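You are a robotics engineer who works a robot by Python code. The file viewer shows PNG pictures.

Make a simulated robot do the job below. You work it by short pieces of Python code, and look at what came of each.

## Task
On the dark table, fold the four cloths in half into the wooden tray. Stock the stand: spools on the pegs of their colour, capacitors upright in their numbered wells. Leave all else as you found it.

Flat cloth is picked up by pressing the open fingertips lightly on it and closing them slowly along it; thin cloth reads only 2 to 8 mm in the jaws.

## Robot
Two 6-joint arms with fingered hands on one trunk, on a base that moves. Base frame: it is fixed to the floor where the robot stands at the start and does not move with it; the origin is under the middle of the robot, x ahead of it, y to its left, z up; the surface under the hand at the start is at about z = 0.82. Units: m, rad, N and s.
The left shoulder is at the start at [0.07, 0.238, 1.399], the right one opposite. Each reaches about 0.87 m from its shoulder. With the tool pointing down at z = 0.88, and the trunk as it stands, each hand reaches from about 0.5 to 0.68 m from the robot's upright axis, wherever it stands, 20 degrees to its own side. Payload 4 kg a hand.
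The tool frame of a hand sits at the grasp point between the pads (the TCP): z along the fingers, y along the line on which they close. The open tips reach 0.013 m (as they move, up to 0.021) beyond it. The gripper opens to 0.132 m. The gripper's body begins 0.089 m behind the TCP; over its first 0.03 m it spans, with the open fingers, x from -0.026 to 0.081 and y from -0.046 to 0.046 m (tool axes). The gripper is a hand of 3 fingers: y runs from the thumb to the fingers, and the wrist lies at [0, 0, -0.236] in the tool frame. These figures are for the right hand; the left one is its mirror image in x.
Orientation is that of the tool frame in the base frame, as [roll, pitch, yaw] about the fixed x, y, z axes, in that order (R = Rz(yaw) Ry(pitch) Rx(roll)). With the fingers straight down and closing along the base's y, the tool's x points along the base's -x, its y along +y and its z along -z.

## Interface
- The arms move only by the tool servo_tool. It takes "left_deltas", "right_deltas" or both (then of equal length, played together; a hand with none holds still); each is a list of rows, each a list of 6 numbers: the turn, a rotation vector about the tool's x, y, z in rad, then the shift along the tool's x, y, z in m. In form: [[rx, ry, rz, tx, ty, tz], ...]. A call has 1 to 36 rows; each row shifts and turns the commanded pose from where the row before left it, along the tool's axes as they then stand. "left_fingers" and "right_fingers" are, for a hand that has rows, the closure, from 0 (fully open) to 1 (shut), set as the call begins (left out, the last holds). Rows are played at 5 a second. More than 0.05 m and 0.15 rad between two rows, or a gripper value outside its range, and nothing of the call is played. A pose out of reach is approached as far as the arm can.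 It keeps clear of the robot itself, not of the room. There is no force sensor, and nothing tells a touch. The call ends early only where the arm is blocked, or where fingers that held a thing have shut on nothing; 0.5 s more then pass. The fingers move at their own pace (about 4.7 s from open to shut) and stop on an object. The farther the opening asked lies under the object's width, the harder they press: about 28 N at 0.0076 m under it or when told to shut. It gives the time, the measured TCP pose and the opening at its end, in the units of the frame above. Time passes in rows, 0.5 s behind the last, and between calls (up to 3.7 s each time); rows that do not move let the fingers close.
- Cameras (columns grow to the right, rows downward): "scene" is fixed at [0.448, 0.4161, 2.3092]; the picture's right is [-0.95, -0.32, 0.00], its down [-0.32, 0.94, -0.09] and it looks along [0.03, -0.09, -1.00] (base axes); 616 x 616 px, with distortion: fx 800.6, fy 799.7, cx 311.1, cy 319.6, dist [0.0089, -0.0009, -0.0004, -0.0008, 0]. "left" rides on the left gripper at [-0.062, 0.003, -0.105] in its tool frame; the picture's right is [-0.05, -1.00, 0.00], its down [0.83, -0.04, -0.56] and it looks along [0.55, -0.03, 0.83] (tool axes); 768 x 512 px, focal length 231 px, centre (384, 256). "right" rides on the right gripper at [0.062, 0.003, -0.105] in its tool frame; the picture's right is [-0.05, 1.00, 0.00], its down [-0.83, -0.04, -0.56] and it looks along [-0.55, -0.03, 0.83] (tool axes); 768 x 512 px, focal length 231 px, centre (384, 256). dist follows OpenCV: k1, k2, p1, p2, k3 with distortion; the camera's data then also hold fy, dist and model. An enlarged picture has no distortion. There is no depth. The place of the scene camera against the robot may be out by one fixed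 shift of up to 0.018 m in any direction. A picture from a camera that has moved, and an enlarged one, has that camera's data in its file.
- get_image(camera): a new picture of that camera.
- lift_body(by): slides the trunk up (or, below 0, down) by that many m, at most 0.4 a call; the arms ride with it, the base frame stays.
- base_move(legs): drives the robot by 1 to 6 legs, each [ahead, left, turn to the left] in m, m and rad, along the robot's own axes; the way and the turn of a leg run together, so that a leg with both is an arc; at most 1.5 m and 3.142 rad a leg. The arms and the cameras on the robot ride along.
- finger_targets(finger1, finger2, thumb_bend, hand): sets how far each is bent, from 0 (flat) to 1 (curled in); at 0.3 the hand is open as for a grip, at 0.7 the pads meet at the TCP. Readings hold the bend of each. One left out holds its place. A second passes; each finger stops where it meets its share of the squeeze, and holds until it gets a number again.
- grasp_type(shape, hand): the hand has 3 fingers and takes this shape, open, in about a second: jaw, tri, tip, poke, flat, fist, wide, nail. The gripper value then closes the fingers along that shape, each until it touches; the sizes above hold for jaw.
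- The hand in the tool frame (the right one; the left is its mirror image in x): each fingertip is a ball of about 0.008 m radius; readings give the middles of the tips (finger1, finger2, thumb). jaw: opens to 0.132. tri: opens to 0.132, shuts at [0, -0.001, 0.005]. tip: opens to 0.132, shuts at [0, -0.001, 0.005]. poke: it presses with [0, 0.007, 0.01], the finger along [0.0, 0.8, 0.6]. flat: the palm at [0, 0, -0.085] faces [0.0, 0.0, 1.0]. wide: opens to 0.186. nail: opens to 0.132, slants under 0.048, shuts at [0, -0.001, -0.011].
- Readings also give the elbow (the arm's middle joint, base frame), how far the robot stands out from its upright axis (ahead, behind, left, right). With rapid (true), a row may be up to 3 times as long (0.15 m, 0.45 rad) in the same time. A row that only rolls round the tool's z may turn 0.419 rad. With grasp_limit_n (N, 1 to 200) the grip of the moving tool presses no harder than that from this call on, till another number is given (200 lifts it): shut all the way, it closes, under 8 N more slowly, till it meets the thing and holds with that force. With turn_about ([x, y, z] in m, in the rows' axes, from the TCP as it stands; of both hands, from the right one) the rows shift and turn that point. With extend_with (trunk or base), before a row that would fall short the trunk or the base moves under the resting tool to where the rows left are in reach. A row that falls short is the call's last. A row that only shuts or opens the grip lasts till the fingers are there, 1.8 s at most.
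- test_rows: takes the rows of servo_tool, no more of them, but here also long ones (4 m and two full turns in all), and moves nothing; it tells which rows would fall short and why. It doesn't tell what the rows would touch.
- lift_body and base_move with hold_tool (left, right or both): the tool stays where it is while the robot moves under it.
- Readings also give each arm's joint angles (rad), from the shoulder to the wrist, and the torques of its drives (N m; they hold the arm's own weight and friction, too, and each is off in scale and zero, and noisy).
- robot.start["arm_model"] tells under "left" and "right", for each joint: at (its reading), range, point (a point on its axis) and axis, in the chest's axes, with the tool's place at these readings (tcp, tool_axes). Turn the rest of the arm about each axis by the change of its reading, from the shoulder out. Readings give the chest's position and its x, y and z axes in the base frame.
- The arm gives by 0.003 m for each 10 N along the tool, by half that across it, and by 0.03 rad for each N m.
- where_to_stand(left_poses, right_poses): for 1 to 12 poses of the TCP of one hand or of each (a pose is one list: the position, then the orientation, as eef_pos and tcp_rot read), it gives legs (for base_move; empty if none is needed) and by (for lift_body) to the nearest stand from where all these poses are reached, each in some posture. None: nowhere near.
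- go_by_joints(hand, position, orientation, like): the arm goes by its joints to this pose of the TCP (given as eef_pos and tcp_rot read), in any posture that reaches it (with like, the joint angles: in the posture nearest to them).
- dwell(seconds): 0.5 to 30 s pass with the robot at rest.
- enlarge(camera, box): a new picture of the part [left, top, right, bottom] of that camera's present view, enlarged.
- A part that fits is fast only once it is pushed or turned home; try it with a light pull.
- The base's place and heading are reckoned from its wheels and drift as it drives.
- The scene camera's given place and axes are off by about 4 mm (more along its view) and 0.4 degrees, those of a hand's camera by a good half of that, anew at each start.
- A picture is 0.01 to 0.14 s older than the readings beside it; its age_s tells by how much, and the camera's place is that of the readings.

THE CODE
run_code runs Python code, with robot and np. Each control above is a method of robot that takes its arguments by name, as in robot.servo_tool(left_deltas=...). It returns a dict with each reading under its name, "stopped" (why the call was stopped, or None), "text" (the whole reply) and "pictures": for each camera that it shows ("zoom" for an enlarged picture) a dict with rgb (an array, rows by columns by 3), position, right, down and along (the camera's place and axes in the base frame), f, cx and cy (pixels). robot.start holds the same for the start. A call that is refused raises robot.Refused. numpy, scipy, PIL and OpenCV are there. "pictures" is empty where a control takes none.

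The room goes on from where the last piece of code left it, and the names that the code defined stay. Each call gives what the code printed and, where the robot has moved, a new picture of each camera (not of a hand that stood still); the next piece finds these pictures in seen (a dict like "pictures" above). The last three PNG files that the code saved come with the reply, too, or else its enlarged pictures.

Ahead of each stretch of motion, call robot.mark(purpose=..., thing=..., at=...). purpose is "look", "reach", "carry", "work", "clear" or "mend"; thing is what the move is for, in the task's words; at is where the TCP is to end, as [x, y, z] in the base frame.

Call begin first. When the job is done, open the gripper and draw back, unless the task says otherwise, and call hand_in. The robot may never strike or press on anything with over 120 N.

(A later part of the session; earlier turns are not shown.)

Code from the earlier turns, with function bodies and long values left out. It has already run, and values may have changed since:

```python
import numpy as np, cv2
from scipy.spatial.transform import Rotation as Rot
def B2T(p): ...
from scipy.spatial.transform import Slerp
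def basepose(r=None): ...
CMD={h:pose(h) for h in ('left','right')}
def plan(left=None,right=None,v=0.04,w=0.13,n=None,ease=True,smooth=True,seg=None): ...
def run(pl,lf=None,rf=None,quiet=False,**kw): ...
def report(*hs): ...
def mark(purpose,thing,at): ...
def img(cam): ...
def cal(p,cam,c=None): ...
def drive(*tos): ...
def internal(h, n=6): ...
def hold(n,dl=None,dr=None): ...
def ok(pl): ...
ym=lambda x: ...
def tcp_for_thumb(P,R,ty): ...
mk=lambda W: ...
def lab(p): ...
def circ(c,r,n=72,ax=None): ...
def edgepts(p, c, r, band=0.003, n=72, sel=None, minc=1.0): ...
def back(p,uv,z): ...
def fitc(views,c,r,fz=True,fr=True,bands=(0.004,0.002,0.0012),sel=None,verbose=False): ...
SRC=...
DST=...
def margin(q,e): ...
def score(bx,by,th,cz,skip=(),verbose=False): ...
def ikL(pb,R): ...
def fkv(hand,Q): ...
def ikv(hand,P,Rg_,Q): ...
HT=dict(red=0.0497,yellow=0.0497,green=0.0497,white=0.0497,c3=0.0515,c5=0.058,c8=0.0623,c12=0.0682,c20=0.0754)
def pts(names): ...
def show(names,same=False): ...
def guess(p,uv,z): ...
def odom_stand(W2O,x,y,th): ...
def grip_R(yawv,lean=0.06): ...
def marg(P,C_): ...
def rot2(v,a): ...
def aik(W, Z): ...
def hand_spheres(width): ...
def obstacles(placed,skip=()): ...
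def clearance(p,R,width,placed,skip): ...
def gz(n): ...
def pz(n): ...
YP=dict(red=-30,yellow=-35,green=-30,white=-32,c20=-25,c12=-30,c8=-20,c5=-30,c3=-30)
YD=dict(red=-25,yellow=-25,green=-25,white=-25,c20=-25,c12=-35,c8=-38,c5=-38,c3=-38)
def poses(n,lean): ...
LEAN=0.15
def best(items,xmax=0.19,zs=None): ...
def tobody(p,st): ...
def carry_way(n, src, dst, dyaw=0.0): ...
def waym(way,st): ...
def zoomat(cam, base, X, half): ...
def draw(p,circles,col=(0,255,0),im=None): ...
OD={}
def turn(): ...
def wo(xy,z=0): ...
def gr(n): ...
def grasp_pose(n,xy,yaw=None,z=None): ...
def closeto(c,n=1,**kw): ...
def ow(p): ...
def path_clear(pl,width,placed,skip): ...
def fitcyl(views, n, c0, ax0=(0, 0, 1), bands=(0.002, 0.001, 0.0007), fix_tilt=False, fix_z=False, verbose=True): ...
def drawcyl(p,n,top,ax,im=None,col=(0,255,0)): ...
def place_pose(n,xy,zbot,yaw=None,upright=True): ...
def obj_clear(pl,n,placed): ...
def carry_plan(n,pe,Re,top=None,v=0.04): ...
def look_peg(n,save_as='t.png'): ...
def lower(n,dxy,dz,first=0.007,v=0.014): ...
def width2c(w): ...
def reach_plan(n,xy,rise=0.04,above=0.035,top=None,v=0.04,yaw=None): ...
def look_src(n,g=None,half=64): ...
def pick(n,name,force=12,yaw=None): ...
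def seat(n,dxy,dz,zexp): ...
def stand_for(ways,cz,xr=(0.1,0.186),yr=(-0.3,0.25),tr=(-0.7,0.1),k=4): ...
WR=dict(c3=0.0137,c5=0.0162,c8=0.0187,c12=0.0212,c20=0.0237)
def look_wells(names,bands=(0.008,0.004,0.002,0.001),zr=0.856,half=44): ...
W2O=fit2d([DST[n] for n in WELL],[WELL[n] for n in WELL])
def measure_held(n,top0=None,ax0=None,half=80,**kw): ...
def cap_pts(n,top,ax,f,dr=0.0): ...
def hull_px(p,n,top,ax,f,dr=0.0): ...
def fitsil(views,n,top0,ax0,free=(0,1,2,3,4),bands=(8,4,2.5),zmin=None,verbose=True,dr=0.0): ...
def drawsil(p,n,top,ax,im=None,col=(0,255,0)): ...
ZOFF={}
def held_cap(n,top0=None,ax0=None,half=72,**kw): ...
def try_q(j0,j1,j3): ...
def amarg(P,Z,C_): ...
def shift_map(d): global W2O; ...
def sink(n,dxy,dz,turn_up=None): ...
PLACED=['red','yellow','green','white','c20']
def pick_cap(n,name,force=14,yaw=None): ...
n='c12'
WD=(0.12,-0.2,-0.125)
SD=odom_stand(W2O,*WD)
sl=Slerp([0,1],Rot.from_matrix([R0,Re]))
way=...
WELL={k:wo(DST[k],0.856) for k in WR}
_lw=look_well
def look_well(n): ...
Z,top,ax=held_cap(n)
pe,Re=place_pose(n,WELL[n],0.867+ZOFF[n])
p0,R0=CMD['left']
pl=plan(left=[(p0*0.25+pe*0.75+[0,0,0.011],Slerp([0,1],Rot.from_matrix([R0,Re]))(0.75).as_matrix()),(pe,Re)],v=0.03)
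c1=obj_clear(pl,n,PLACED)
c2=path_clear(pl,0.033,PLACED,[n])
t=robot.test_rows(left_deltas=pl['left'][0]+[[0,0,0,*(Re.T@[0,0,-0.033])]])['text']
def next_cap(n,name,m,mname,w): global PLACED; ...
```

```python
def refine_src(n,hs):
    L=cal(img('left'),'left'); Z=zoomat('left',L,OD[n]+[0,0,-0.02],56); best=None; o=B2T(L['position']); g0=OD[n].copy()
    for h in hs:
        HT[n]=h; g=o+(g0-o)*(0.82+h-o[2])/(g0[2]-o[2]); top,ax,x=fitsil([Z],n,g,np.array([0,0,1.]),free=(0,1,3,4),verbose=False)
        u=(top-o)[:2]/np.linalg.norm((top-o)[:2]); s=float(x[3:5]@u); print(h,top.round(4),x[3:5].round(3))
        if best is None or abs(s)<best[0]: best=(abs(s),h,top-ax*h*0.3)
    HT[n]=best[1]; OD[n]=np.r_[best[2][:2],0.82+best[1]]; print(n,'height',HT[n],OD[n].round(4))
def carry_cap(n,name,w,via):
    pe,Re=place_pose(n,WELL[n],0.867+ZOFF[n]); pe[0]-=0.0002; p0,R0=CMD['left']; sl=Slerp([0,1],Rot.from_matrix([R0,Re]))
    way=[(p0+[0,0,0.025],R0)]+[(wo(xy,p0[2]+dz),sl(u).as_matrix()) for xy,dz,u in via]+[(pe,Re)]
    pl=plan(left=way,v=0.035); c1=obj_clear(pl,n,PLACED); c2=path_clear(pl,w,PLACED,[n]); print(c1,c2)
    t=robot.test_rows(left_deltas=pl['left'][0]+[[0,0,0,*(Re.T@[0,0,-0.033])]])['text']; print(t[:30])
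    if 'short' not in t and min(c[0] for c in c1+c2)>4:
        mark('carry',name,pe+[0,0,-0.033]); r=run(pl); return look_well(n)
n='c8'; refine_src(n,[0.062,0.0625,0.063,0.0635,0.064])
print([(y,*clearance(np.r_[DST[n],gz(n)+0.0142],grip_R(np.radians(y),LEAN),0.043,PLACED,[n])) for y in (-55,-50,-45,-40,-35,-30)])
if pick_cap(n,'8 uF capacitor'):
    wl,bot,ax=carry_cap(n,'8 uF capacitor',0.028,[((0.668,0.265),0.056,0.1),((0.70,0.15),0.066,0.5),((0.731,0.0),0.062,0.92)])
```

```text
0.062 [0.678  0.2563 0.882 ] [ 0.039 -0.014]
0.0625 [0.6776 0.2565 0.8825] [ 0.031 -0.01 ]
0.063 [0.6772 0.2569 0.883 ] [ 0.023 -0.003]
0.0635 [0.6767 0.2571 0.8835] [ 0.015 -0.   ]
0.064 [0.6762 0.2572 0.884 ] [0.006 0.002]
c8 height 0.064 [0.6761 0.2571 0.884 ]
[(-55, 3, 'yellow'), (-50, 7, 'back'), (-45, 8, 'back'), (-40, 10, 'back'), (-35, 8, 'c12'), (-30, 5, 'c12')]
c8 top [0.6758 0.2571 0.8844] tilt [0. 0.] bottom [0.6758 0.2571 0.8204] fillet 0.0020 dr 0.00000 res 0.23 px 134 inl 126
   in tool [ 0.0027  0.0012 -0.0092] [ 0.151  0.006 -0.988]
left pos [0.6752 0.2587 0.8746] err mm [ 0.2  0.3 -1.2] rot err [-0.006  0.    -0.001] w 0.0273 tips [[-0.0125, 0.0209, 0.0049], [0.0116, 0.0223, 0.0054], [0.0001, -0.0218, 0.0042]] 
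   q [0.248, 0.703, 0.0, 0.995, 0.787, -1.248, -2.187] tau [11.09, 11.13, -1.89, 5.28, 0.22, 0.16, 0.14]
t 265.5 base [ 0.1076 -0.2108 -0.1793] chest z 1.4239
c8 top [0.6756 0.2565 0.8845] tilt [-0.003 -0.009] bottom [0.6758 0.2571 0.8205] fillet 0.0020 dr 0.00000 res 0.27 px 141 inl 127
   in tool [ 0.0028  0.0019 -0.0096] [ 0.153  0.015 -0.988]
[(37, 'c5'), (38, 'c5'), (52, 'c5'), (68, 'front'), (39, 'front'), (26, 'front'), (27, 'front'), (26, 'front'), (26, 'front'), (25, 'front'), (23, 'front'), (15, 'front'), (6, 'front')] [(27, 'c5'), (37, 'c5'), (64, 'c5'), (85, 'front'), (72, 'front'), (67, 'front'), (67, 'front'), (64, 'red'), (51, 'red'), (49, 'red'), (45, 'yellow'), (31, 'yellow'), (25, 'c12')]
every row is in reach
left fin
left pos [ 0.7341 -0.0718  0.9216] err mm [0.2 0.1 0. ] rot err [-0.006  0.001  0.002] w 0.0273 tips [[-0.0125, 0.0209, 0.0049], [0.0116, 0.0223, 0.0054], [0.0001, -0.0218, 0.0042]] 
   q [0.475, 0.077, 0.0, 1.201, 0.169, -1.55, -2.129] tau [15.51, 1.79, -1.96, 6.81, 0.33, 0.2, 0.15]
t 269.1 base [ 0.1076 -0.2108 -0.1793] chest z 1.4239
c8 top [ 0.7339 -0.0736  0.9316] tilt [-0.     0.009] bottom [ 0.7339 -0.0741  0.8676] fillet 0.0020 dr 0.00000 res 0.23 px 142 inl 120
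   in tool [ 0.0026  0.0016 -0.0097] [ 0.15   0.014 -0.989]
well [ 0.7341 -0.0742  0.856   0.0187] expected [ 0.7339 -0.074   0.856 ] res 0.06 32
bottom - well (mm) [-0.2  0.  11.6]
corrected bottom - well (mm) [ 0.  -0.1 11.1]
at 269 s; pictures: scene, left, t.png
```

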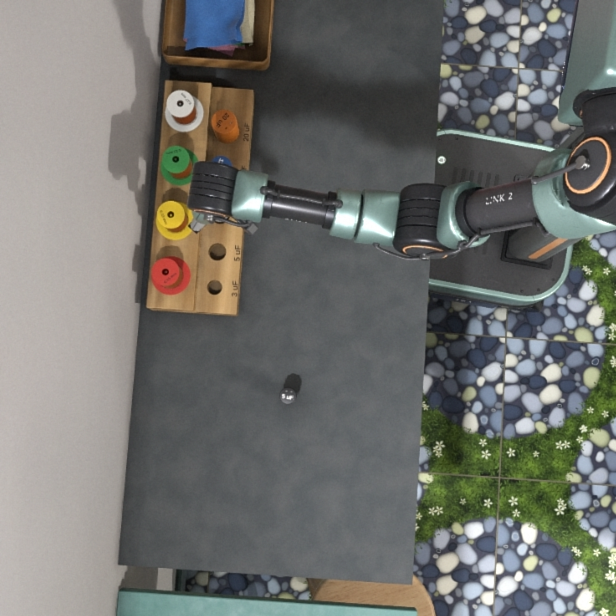

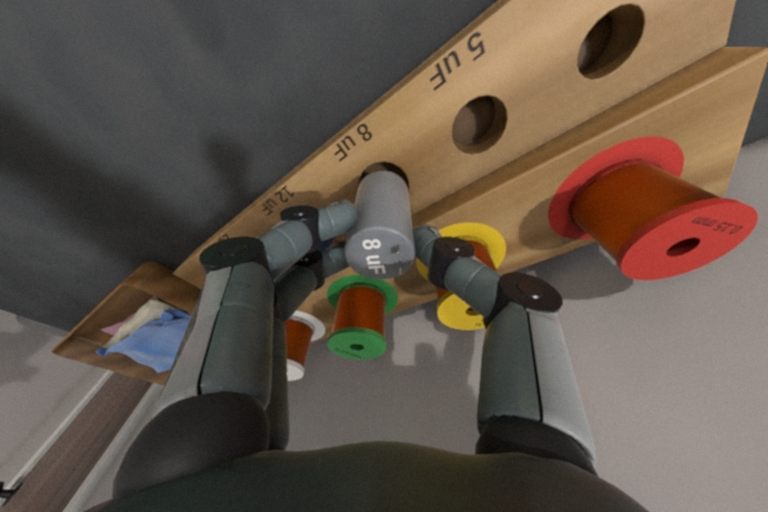

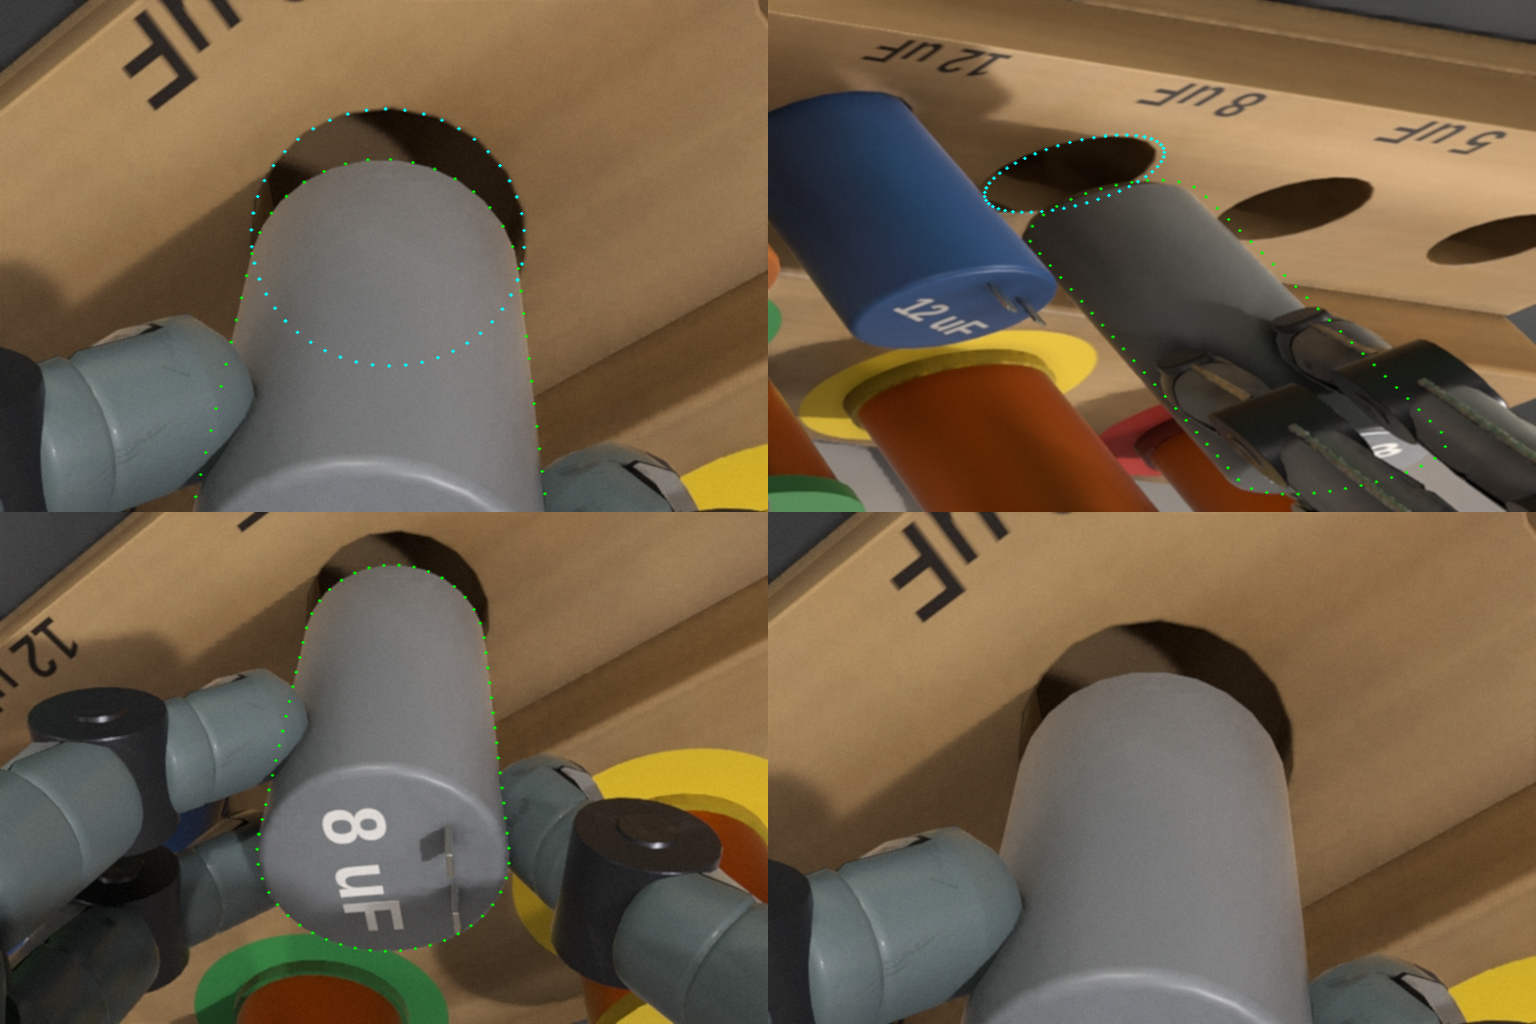

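```python
if sink(n,[0.0,-0.0001],-0.0328):
    print(next_cap('c8','8 uF capacitor','c5','5 uF capacitor',0.044))
```

```text
left pos [ 0.7337 -0.0715  0.8885] err mm [-0.2  0.5 -0.3] rot err [-0.006  0.001  0.   ] w 0.0273 tips [[-0.0125, 0.0209, 0.0049], [0.0116, 0.0223, 0.0054], [0.0001, -0.0218, 0.0042]] 
   q [0.48, 0.072, 0.0, 1.087, 0.166, -1.445, -2.147] tau [15.35, 1.61, -1.84, 7.24, 0.24, 0.11, 0.18]
t 270.8 base [ 0.1076 -0.2108 -0.1793] chest z 1.424
c8 top [ 0.7336 -0.0733  0.8985] tilt [-0.     0.009] bottom [ 0.7336 -0.0739  0.8345] fillet 0.0020 dr 0.00000 res 0.39 px 96 inl 74
   in tool [ 0.0027  0.0017 -0.0096] [ 0.15   0.014 -0.989]
slip 0.1 mm bottom z 0.8340
[(5, 'c8'), (14, 'c8'), (26, 'c8'), (51, 'c8'), (68, 'front'), (68, 'front'), (78, 'front'), (86, 'c5'), (58, 'c5'), (43, 'c5'), (29, 'c5'), (19, 'c5')]
left pos [ 0.7339 -0.0715  0.8887] err mm [ 0.   0.4 -0.1] rot err [-0.006  0.001  0.002] w 0.0441 tips [[-0.0122, 0.0311, 0.0049], [0.0119, 0.0295, 0.0056], [-0.0005, -0.0324, 0.0042]] 
   q [0.48, 0.072, 0.0, 1.087, 0.166, -1.445, -2.147] tau [15.41, 0.64, -1.86, 6.76, 0.23, 0.12, 0.19]
t 272.0 base [ 0.1076 -0.2108 -0.1793] chest z 1.4239
c8 top [ 0.7334 -0.0734  0.8984] tilt [-0.     0.009] bottom [ 0.7334 -0.074   0.8344] fillet 0.0020 dr 0.00000 res 0.34 px 116 inl 100
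   in tool [ 0.0023  0.002  -0.0094] [ 0.15   0.014 -0.989]
bottom after release 0.8339
left pos [0.6061 0.2589 0.913 ] err mm [ 0.2 -0.6 -1. ] rot err [-0.002  0.004 -0.003] w 0.0444 tips [[-0.0122, 0.0311, 0.0049], [0.0119, 0.0295, 0.0056], [-0.0005, -0.0324, 0.0042]] 
   q [-0.136, 0.953, 0.0, 1.407, 1.059, -1.215, -2.133] tau [7.95, 12.41, -1.92, 3.57, 0.11, 0.06, 0.15]
t 275.6 base [ 0.1076 -0.2108 -0.1793] chest z 1.424
c5 expected [0.6063 0.2579 0.878 ] found [0.6081 0.2571 0.878  0.015 ] res 0.09 49
True
at 276 s; pictures: scene, left, seat.png, t.png
```

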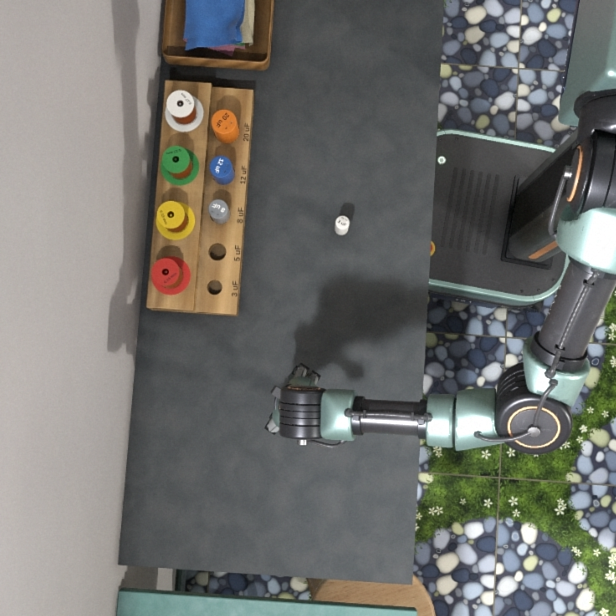

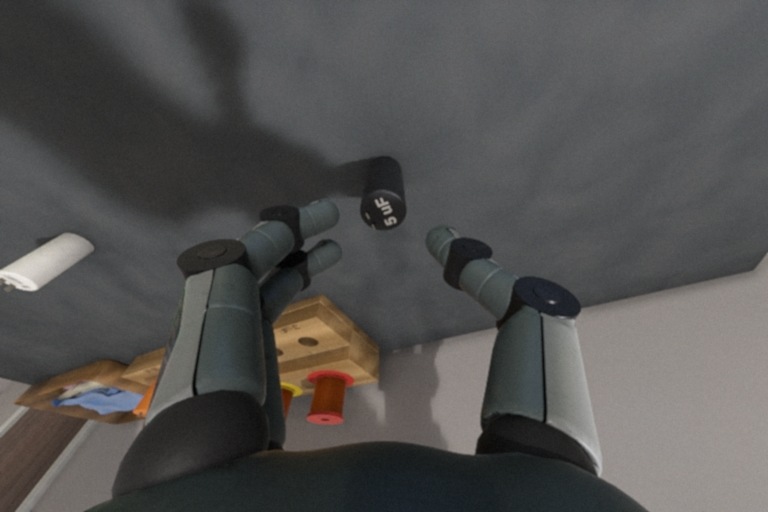

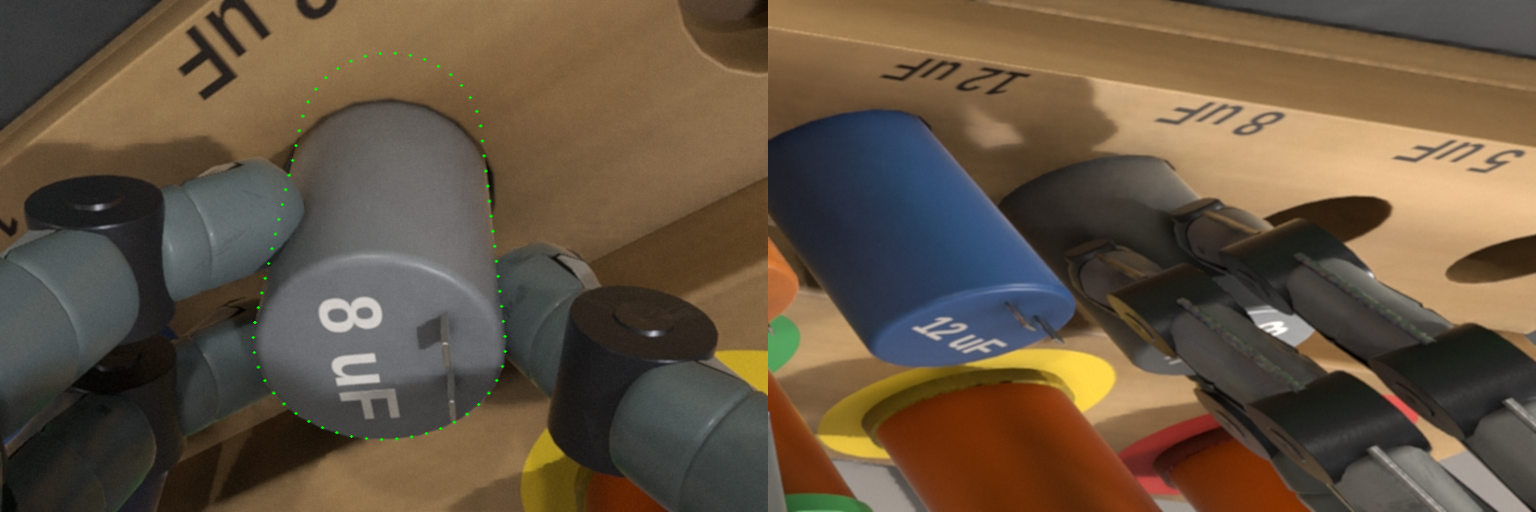

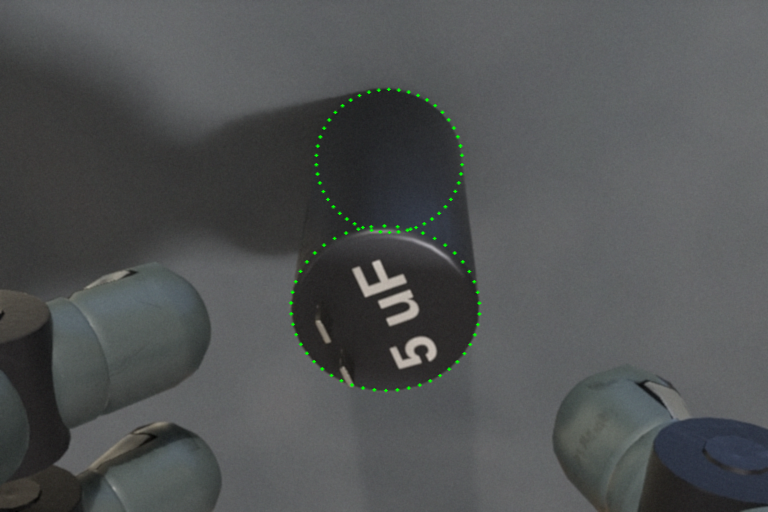

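```python
n='c5'; refine_src(n,[0.0575,0.058,0.0585,0.059])
print([(y,*clearance(np.r_[DST[n],gz(n)+0.0142],grip_R(np.radians(y),LEAN),0.039,PLACED,[n])) for y in (-55,-50,-45,-40,-35,-30)])
if pick_cap(n,'5 uF capacitor'):
    wl,bot,ax=carry_cap(n,'5 uF capacitor',0.022,[((0.607,0.265),0.052,0.1),((0.66,0.17),0.066,0.5),((0.722,0.063),0.062,0.92)])
```

```text
0.0575 [0.6097 0.2561 0.8775] [ 0.04 -0.02]
0.058 [0.6093 0.2563 0.878 ] [ 0.031 -0.015]
0.0585 [0.6089 0.2566 0.8785] [ 0.023 -0.01 ]
0.059 [0.6085 0.2568 0.879 ] [ 0.015 -0.005]
c5 height 0.059 [0.6082 0.2569 0.879 ]
[(-55, 3, 'red'), (-50, 5, 'red'), (-45, 7, 'back'), (-40, 9, 'back'), (-35, 7, 'c8'), (-30, 4, 'c8')]
c5 top [0.6081 0.2571 0.8796] tilt [0. 0.] bottom [0.6081 0.2571 0.8206] fillet 0.0020 dr 0.00000 res 0.33 px 119 inl 81
   in tool [ 0.0023  0.0009 -0.0097] [ 0.147  0.004 -0.989]
left pos [0.6078 0.2585 0.8694] err mm [ 0.4 -0.1 -1.4] rot err [-0.002  0.004 -0.003] w 0.0234 tips [[-0.0124, 0.0189, 0.0045], [0.0125, 0.0184, 0.0049], [-0.0001, -0.0198, 0.0039]] 
   q [-0.058, 0.826, 0.0, 1.262, 0.96, -1.189, -2.236] tau [8.21, 11.84, -2.08, 4.19, 0.24, 0.16, 0.17]
t 278.4 base [ 0.1076 -0.2108 -0.1793] chest z 1.4239
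c5 top [0.6079 0.2572 0.8799] tilt [ 0.    -0.008] bottom [0.6079 0.2576 0.8209] fillet 0.0020 dr 0.00000 res 0.35 px 128 inl 99
   in tool [ 0.0023  0.0011 -0.0102] [ 0.152  0.01  -0.988]
[(157, 'front'), (151, 'front'), (123, 'front'), (95, 'front'), (65, 'front'), (40, 'front'), (28, 'front'), (27, 'front'), (26, 'front'), (24, 'front'), (15, 'front'), (7, 'front')] [(147, 'front'), (146, 'front'), (125, 'front'), (104, 'front'), (85, 'front'), (73, 'front'), (65, 'front'), (62, 'front'), (60, 'front'), (48, 'red'), (34, 'red'), (23, 'c8')]
every row is in reach
left fin
left pos [ 0.7381 -0.0021  0.9157] err mm [-0.   0.2 -0.7] rot err [-0.001 -0.006  0.002] w 0.0216 tips [[-0.0124, 0.0189, 0.0045], [0.0125, 0.0184, 0.0049], [-0.0001, -0.0198, 0.0039]] 
   q [0.454, 0.22, 0.0, 1.185, 0.295, -1.52, -2.187] tau [16.01, 3.73, -1.85, 6.55, 0.31, 0.23, 0.14]
t 282.0 base [ 0.1076 -0.2108 -0.1793] chest z 1.424
c5 top [ 0.738  -0.0035  0.926 ] tilt [ 0.001 -0.002] bottom [ 0.738  -0.0033  0.867 ] fillet 0.0020 dr 0.00000 res 0.29 px 142 inl 110
   in tool [ 0.0025  0.0011 -0.01  ] [ 0.159  0.007 -0.987]
well [ 0.7384 -0.0034  0.856   0.0162] expected [ 0.7382 -0.0035  0.856 ] res 0.08 33
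bottom - well (mm) [-0.4  0.1 11. ]
corrected bottom - well (mm) [-0.1 -0.2 10.1]
at 282 s; pictures: scene, left, t.png
```

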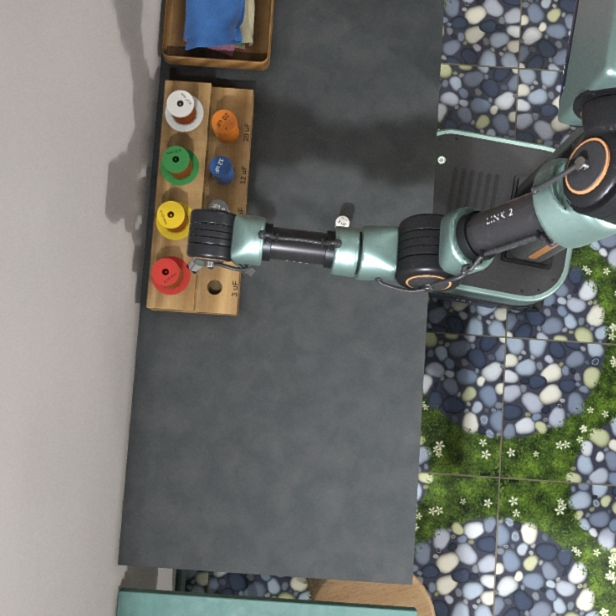

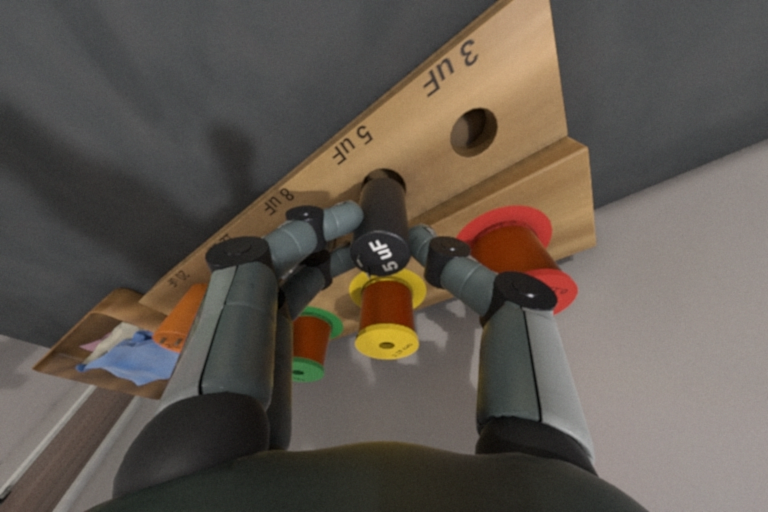

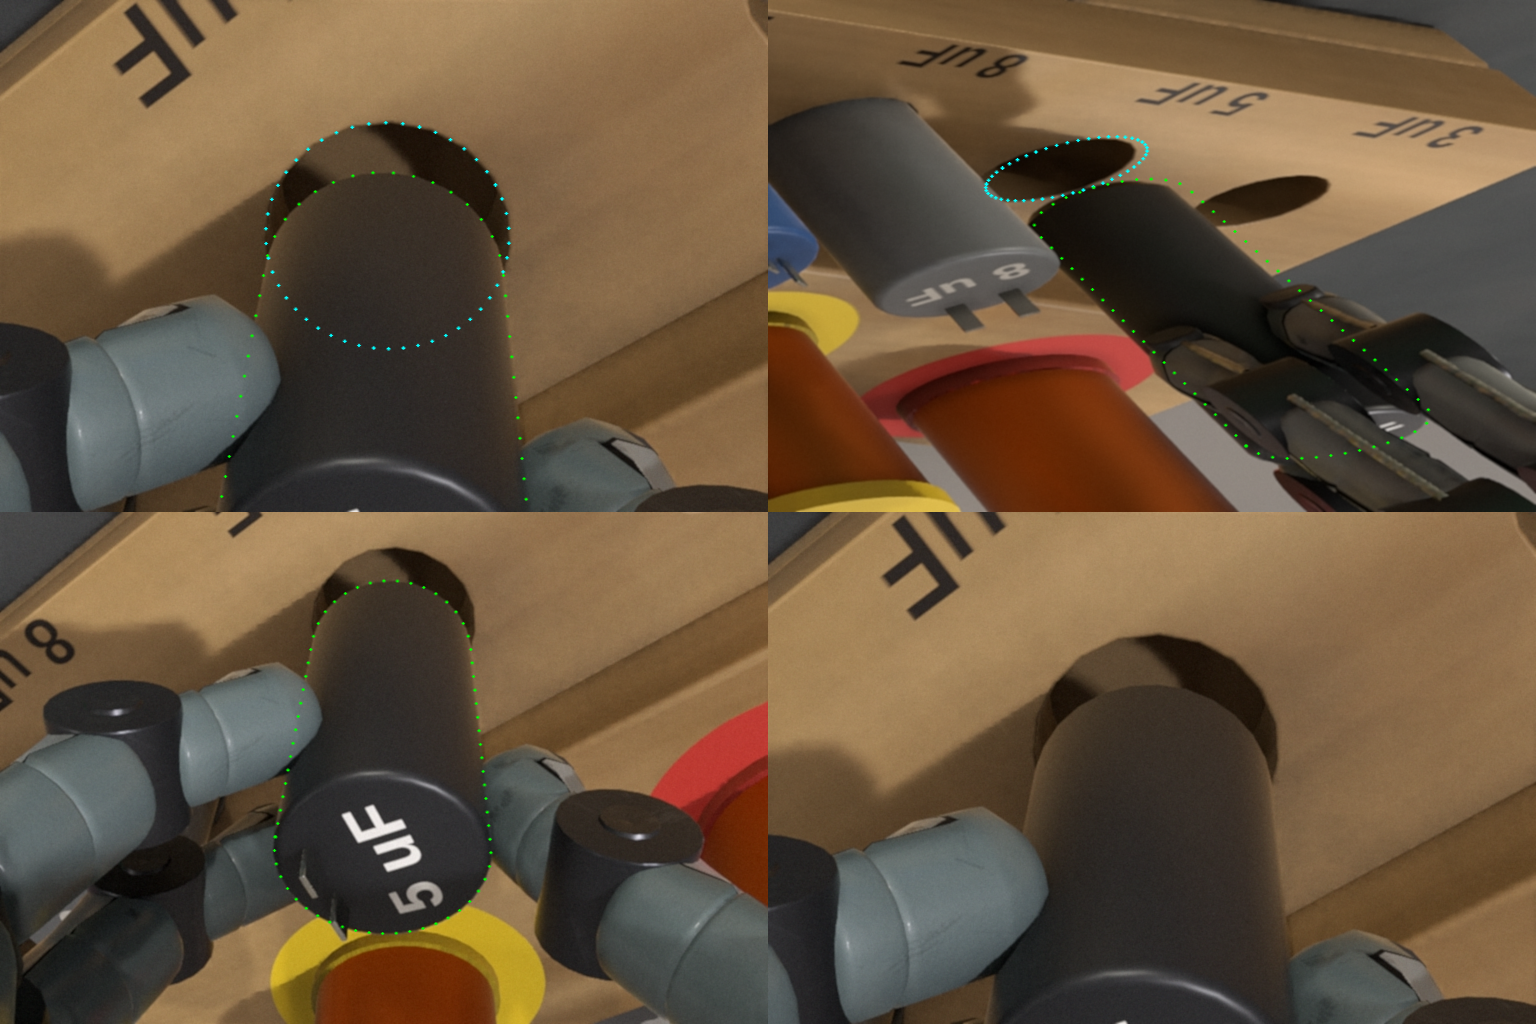

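```python
def gz(n): return 0.858 if n[0]!='c' else 0.82+HT[n]-(0.006 if n=='c3' else 0.008)
HT['c3']=0.053; YP['c3']=-38
if sink(n,[0.0001,0.0],-0.032):
    print(next_cap('c5','5 uF capacitor','c3','3 uF capacitor',0.038))
```

```text
left pos [ 0.7388 -0.0022  0.8842] err mm [ 0.6  0.1 -0.2] rot err [-0.001 -0.003  0.002] w 0.0216 tips [[-0.0124, 0.0189, 0.0045], [0.0125, 0.0184, 0.0049], [-0.0001, -0.0198, 0.0039]] 
   q [0.468, 0.206, 0.0, 1.066, 0.284, -1.422, -2.215] tau [15.72, 2.8, -2.08, 6.87, 0.17, 0.19, 0.15]
t 283.7 base [ 0.1076 -0.2108 -0.1793] chest z 1.4239
c5 top [ 0.7384 -0.0032  0.8951] tilt [ 0.004 -0.002] bottom [ 0.7381 -0.0031  0.8361] fillet 0.0020 dr 0.00000 res 0.72 px 95 inl 53
   in tool [ 0.0021  0.0011 -0.0107] [ 0.159  0.007 -0.987]
slip 0.8 mm bottom z 0.8352
[(5, 'c5'), (12, 'c5'), (25, 'c5'), (51, 'c5'), (77, 'c3'), (50, 'c3'), (40, 'c3'), (27, 'c3'), (19, 'c3')]
left pos [ 0.7388 -0.0022  0.8845] err mm [0.6 0.1 0.1] rot err [-0.001 -0.003  0.002] w 0.0384 tips [[-0.0119, 0.027, 0.0048], [0.0122, 0.0276, 0.0054], [-0.0003, -0.0287, 0.0044]] 
   q [0.466, 0.206, 0.0, 1.068, 0.284, -1.422, -2.213] tau [15.11, 3.16, -1.96, 6.58, 0.23, 0.1, 0.17]
t 284.9 base [ 0.1076 -0.2108 -0.1793] chest z 1.424
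c5 top [ 0.7394 -0.0034  0.8944] tilt [ 0.004 -0.002] bottom [ 0.7392 -0.0033  0.8354] fillet 0.0020 dr 0.00000 res 0.35 px 110 inl 83
   in tool [ 0.0028  0.0006 -0.0096] [ 0.159  0.007 -0.987]
bottom after release 0.8345
left pos [ 0.5097 -0.0535  0.9083] err mm [-0.4  0.1 -0.7] rot err [-0.    -0.003  0.002] w 0.0387 tips [[-0.0119, 0.027, 0.0048], [0.0122, 0.0276, 0.0054], [-0.0003, -0.0287, 0.0044]] 
   q [-0.248, 0.038, 0.0, 2.028, 0.112, -1.646, -2.079] tau [5.46, 0.72, -1.71, 6.51, 0.27, 0.12, 0.2]
t 287.1 base [ 0.1076 -0.2108 -0.1793] chest z 1.424
c3 expected [ 0.5102 -0.0554  0.873 ] found [ 0.5125 -0.0558  0.873   0.0125] res 0.13 66
True
at 287 s; pictures: scene, left, seat.png, t.png
```

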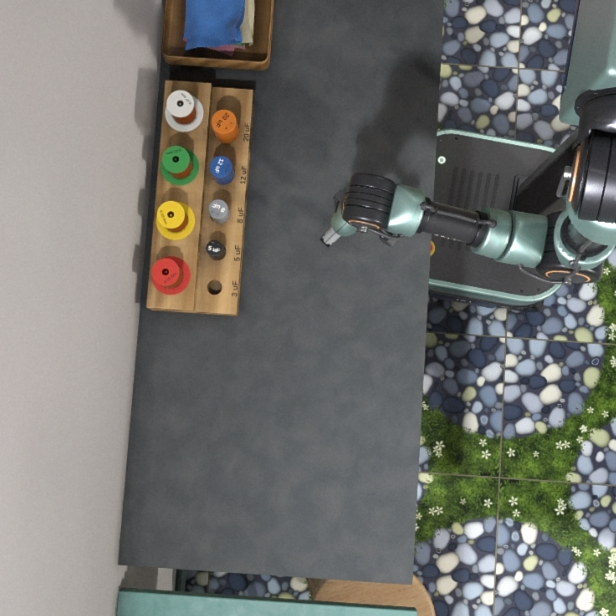

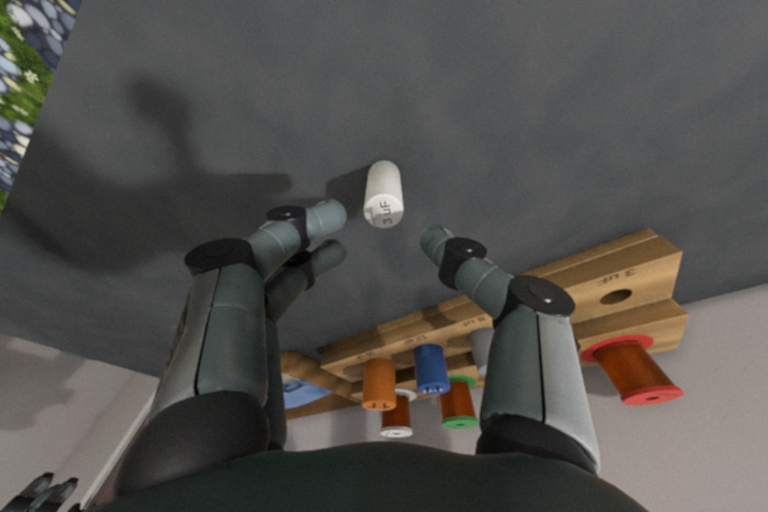

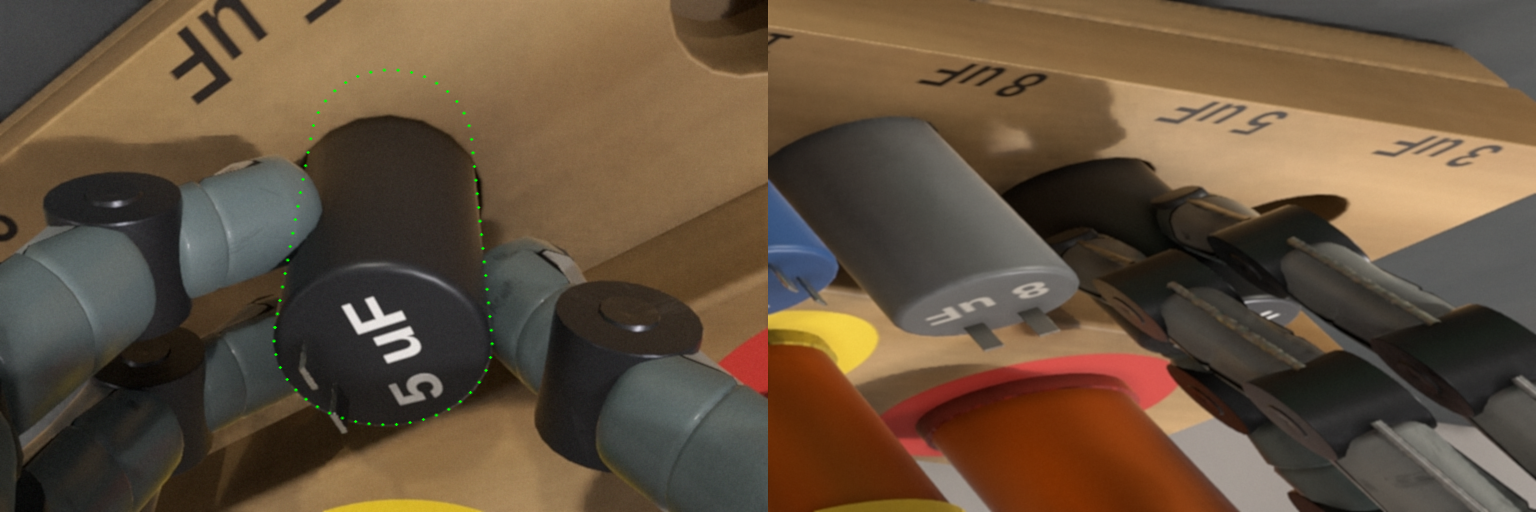

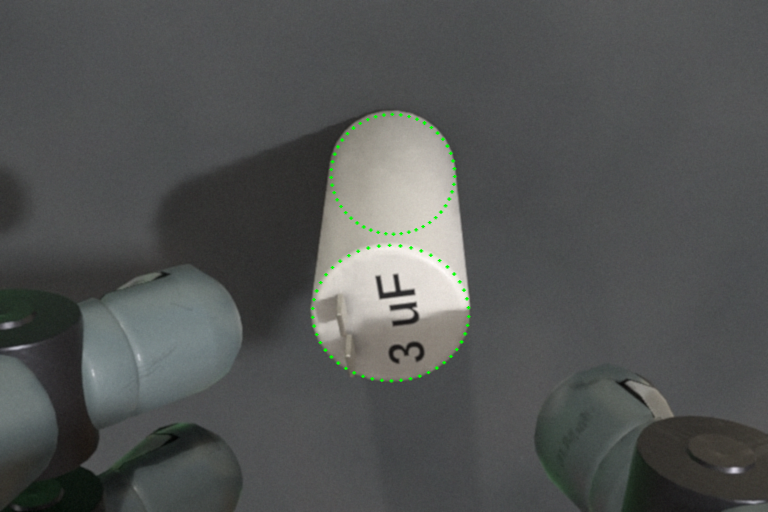

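```python
n='c3'; refine_src(n,[0.053,0.054,0.0545,0.055,0.0555,0.056])
print([(y,*clearance(np.r_[DST[n],gz(n)+0.0142],grip_R(np.radians(y),LEAN),0.034,PLACED,[n])) for y in (-55,-50,-45,-40,-35,-30)])
YD['c3']=-41
if pick_cap(n,'3 uF capacitor',force=12):
    wl,bot,ax=carry_cap(n,'3 uF capacitor',0.018,[((0.532,-0.012),0.05,0.1),((0.62,0.05),0.064,0.5),((0.712,0.098),0.062,0.92)])
```

```text
0.053 [ 0.5138 -0.0568  0.873 ] [ 0.053 -0.038]
0.054 [ 0.5131 -0.0562  0.874 ] [ 0.037 -0.025]
0.0545 [ 0.5127 -0.0559  0.8745] [ 0.029 -0.018]
0.055 [ 0.5124 -0.0557  0.875 ] [ 0.022 -0.012]
0.0555 [ 0.512  -0.0554  0.8755] [ 0.014 -0.007]
0.056 [ 0.5117 -0.0551  0.876 ] [ 0.007 -0.001]
c3 height 0.056 [ 0.5115 -0.0551  0.876 ]
[(-55, 5, 'back'), (-50, 7, 'back'), (-45, 8, 'back'), (-40, 8, 'front'), (-35, 7, 'c5'), (-30, 4, 'c5')]
c3 top [ 0.5112 -0.0549  0.8766] tilt [0. 0.] bottom [ 0.5112 -0.0549  0.8206] fillet 0.0020 dr 0.00000 res 0.24 px 158 inl 146
   in tool [ 0.0019  0.0014 -0.0073] [ 0.151 -0.    -0.988]
left pos [ 0.5113 -0.0534  0.869 ] err mm [ 0.1 -0.1 -0.8] rot err [-0.001 -0.002  0.003] w 0.0162 tips [[-0.0119, 0.0157, 0.0048], [0.012, 0.0168, 0.0058], [-0.0009, -0.0167, 0.004]] 
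   q [-0.25, 0.033, 0.0, 1.906, 0.108, -1.524, -2.094] tau [5.2, 0.64, -1.87, 7.0, 0.24, 0.11, 0.18]
t 290.1 base [ 0.1076 -0.2108 -0.1793] chest z 1.4239
c3 top [ 0.5104 -0.0551  0.8769] tilt [-0.018  0.004] bottom [ 0.5114 -0.0553  0.8209] fillet 0.0020 dr 0.00000 res 0.19 px 131 inl 119
   in tool [ 0.0017  0.0018 -0.0078] [ 0.135  0.009 -0.991]
[(164, 'front'), (160, 'front'), (138, 'front'), (114, 'front'), (89, 'front'), (63, 'front'), (39, 'front'), (24, 'front'), (23, 'front'), (15, 'front'), (7, 'front')] [(152, 'front'), (157, 'front'), (142, 'front'), (122, 'front'), (101, 'front'), (82, 'front'), (66, 'front'), (49, 'c5'), (35, 'c5'), (27, 'c5'), (25, 'c5')]
every row is in reach
left fin
left pos [0.7436 0.0645 0.9156] err mm [ 0.7  0.7 -0.4] rot err [-0.002  0.004  0.003] w 0.0159 tips [[-0.0119, 0.0157, 0.0048], [0.0118, 0.016, 0.0054], [-0.0009, -0.0167, 0.004]] 
   q [0.487, 0.347, 0.0, 1.087, 0.405, -1.504, -2.318] tau [14.72, 4.9, -2.05, 6.62, 0.14, 0.12, 0.21]
t 292.7 base [ 0.1076 -0.2108 -0.1793] chest z 1.4239
c3 top [0.7432 0.063  0.9234] tilt [0.013 0.003] bottom [0.7425 0.0628 0.8674] fillet 0.0020 dr 0.00000 res 0.24 px 129 inl 116
   in tool [ 0.0018  0.0015 -0.0076] [ 0.14   0.001 -0.99 ]
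well [0.7424 0.0617 0.856  0.0137] expected [0.7423 0.0621 0.856 ] res 0.08 33
bottom - well (mm) [ 0.   1.1 11.4]
corrected bottom - well (mm) [ 0.4  0.7 10.4]
at 293 s; pictures: scene, left, t.png
```

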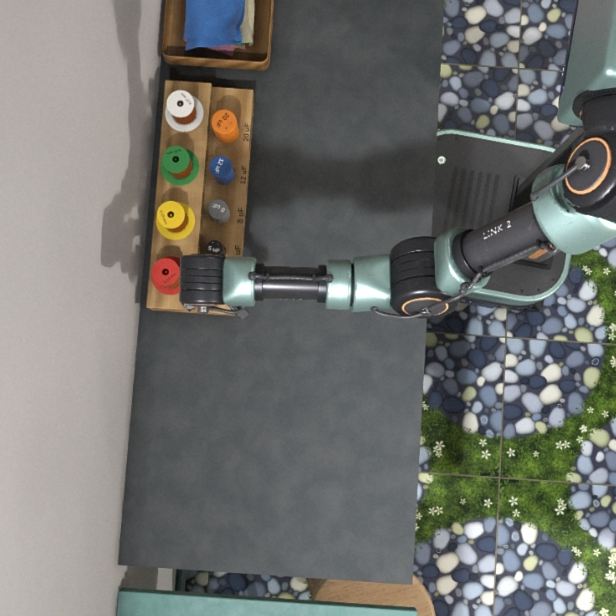

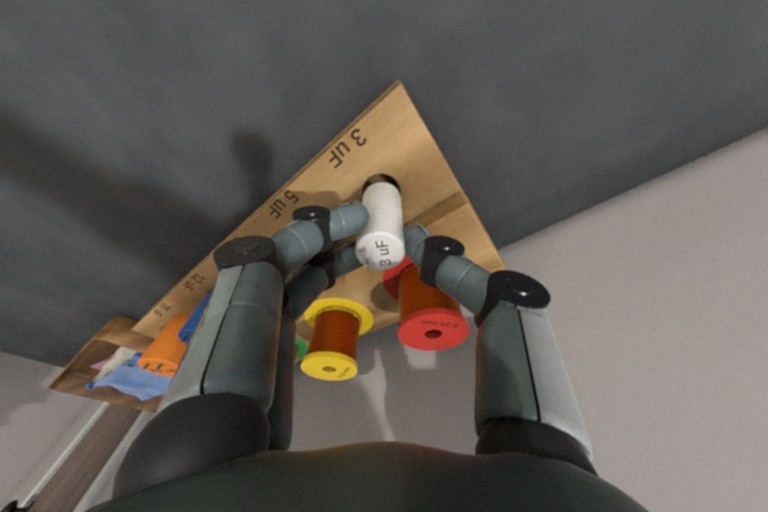

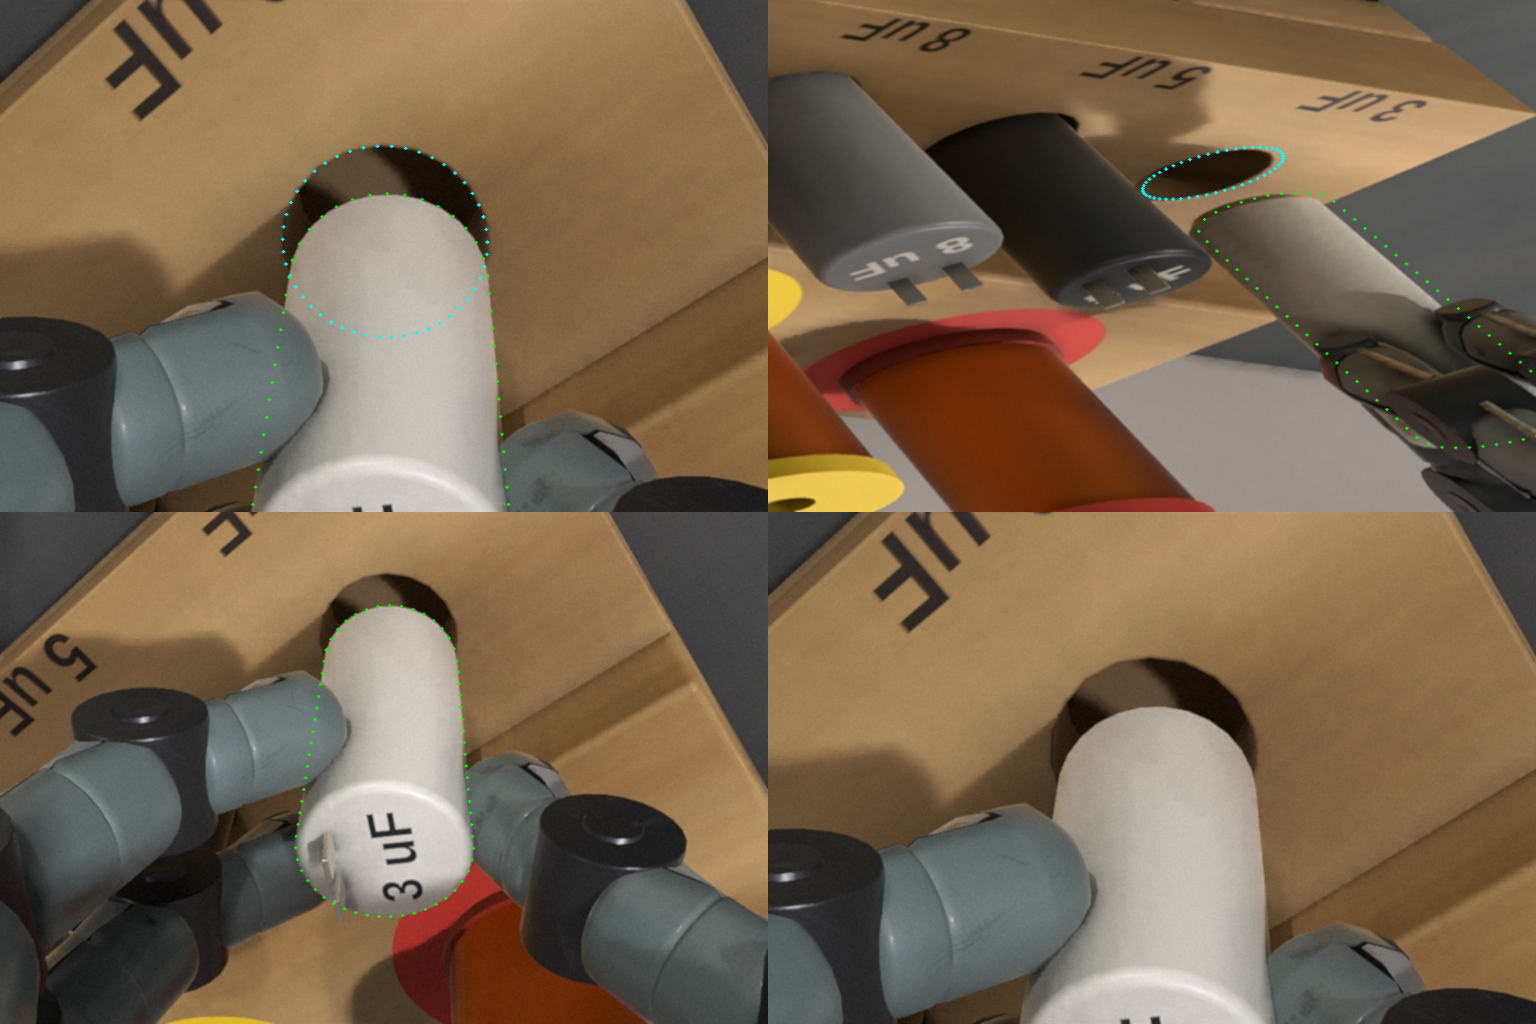

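```python
if sink(n,[-0.0004,-0.0009],-0.0323):
    PLACED=PLACED+['c3']; p0,R0=CMD['left']; b=basepose()
    pe=wo((0.56,0.06),1.0); mark('clear','3 uF capacitor',pe); r=closeto(width2c(0.036))
    Z,top,ax=held_cap(n,free=(0,1,2)); print('bottom after release %.4f'%(top[2]-HT[n]-ZOFF[n]))
    if r['left_gripper_width']>0.032:
        pl=plan(left=[(p0+[0,0,0.03],R0),(p0+[-0.008,0,0.06],R0)],v=0.02); print(path_clear(pl,0.036,PLACED,[]))
        if ok(pl):
            r=run(pl,quiet=True)
            pl=plan(left=[(CMD['left'][0]+[-0.06,0,0.035],R0),(pe,grip_R(np.radians(-30)+turn(),LEAN))],v=0.03)
            pl.update(hold(len(pl['left'][0]),dr=[0,0,0])); print(path_clear(pl,0.07,PLACED,[]))
            if ok(pl): r=run(pl,lf=0.0,rf=0.0)
```

```text
left pos [0.743  0.0635 0.8833] err mm [ 0.5  0.7 -0.4] rot err [-0.001  0.001  0.003] w 0.0159 tips [[-0.0119, 0.0157, 0.0048], [0.0118, 0.016, 0.0054], [-0.0009, -0.0167, 0.004]] 
   q [0.499, 0.323, 0.0, 0.97, 0.386, -1.401, -2.351] tau [15.85, 4.7, -1.62, 6.22, 0.16, 0.15, 0.13]
t 294.5 base [ 0.1076 -0.2108 -0.1793] chest z 1.4239
c3 top [0.7427 0.062  0.8914] tilt [0.01  0.003] bottom [0.7421 0.0618 0.8354] fillet 0.0020 dr 0.00000 res 0.21 px 85 inl 73
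   in tool [ 0.0019  0.0014 -0.0079] [ 0.14   0.001 -0.99 ]
slip 0.4 mm bottom z 0.8345
left pos [0.743  0.0633 0.8835] err mm [ 0.5  0.5 -0.2] rot err [-0.001  0.001  0.003] w 0.036 tips [[-0.0124, 0.0263, 0.0044], [0.0125, 0.026, 0.0064], [0.0004, -0.0274, 0.0037]] 
   q [0.499, 0.323, 0.0, 0.97, 0.386, -1.403, -2.349] tau [15.12, 5.1, -2.04, 6.43, 0.24, 0.1, 0.16]
t 295.6 base [ 0.1076 -0.2108 -0.1793] chest z 1.424
c3 top [0.7426 0.0617 0.891 ] tilt [0.01  0.003] bottom [0.7421 0.0615 0.835 ] fillet 0.0020 dr 0.00000 res 0.29 px 113 inl 100
   in tool [ 0.0019  0.0015 -0.0073] [ 0.14   0.001 -0.99 ]
bottom after release 0.8341
[(6, 'c3'), (6, 'c3'), (15, 'c3'), (26, 'c3'), (33, 'c3')]
[(43, 'c3'), (55, 'c3'), (72, 'c3'), (90, 'c3'), (111, 'c3'), (134, 'c3'), (154, 'c3'), (164, 'c3')]
left pos [0.5626 0.0272 0.9993] err mm [-0.4 -0.3 -0.7] rot err [-0.005 -0.001 -0.001] w 0.1311 tips [[-0.0123, 0.0742, 0.0049], [0.0116, 0.0736, 0.0046], [-0.0003, -0.0759, 0.0039]] 
   q [-0.094, 0.524, 0.0, 2.103, 0.585, -1.782, -1.688] tau [7.95, 6.29, -1.82, 5.4, 0.23, 0.04, 0.1]
right pos [ 0.5145 -0.5518  0.9941] err mm [-0.3 -0.2  0.2] rot err [ 0.    -0.     0.002] w 0.1314 tips [[0.0124, 0.0741, 0.0049], [-0.012, 0.0744, 0.0047], [0.0015, -0.075, 0.004]] 
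   q [0.103, 0.11, 0.0, 1.946, 0.12, -1.899, -1.878] tau [8.27, 0.96, 0.23, 5.06, -0.03, 0.16, 0.05]
t 299.0 base [ 0.1076 -0.2108 -0.1793] chest z 1.424
at 299 s; pictures: scene, right, left, seat.png
```

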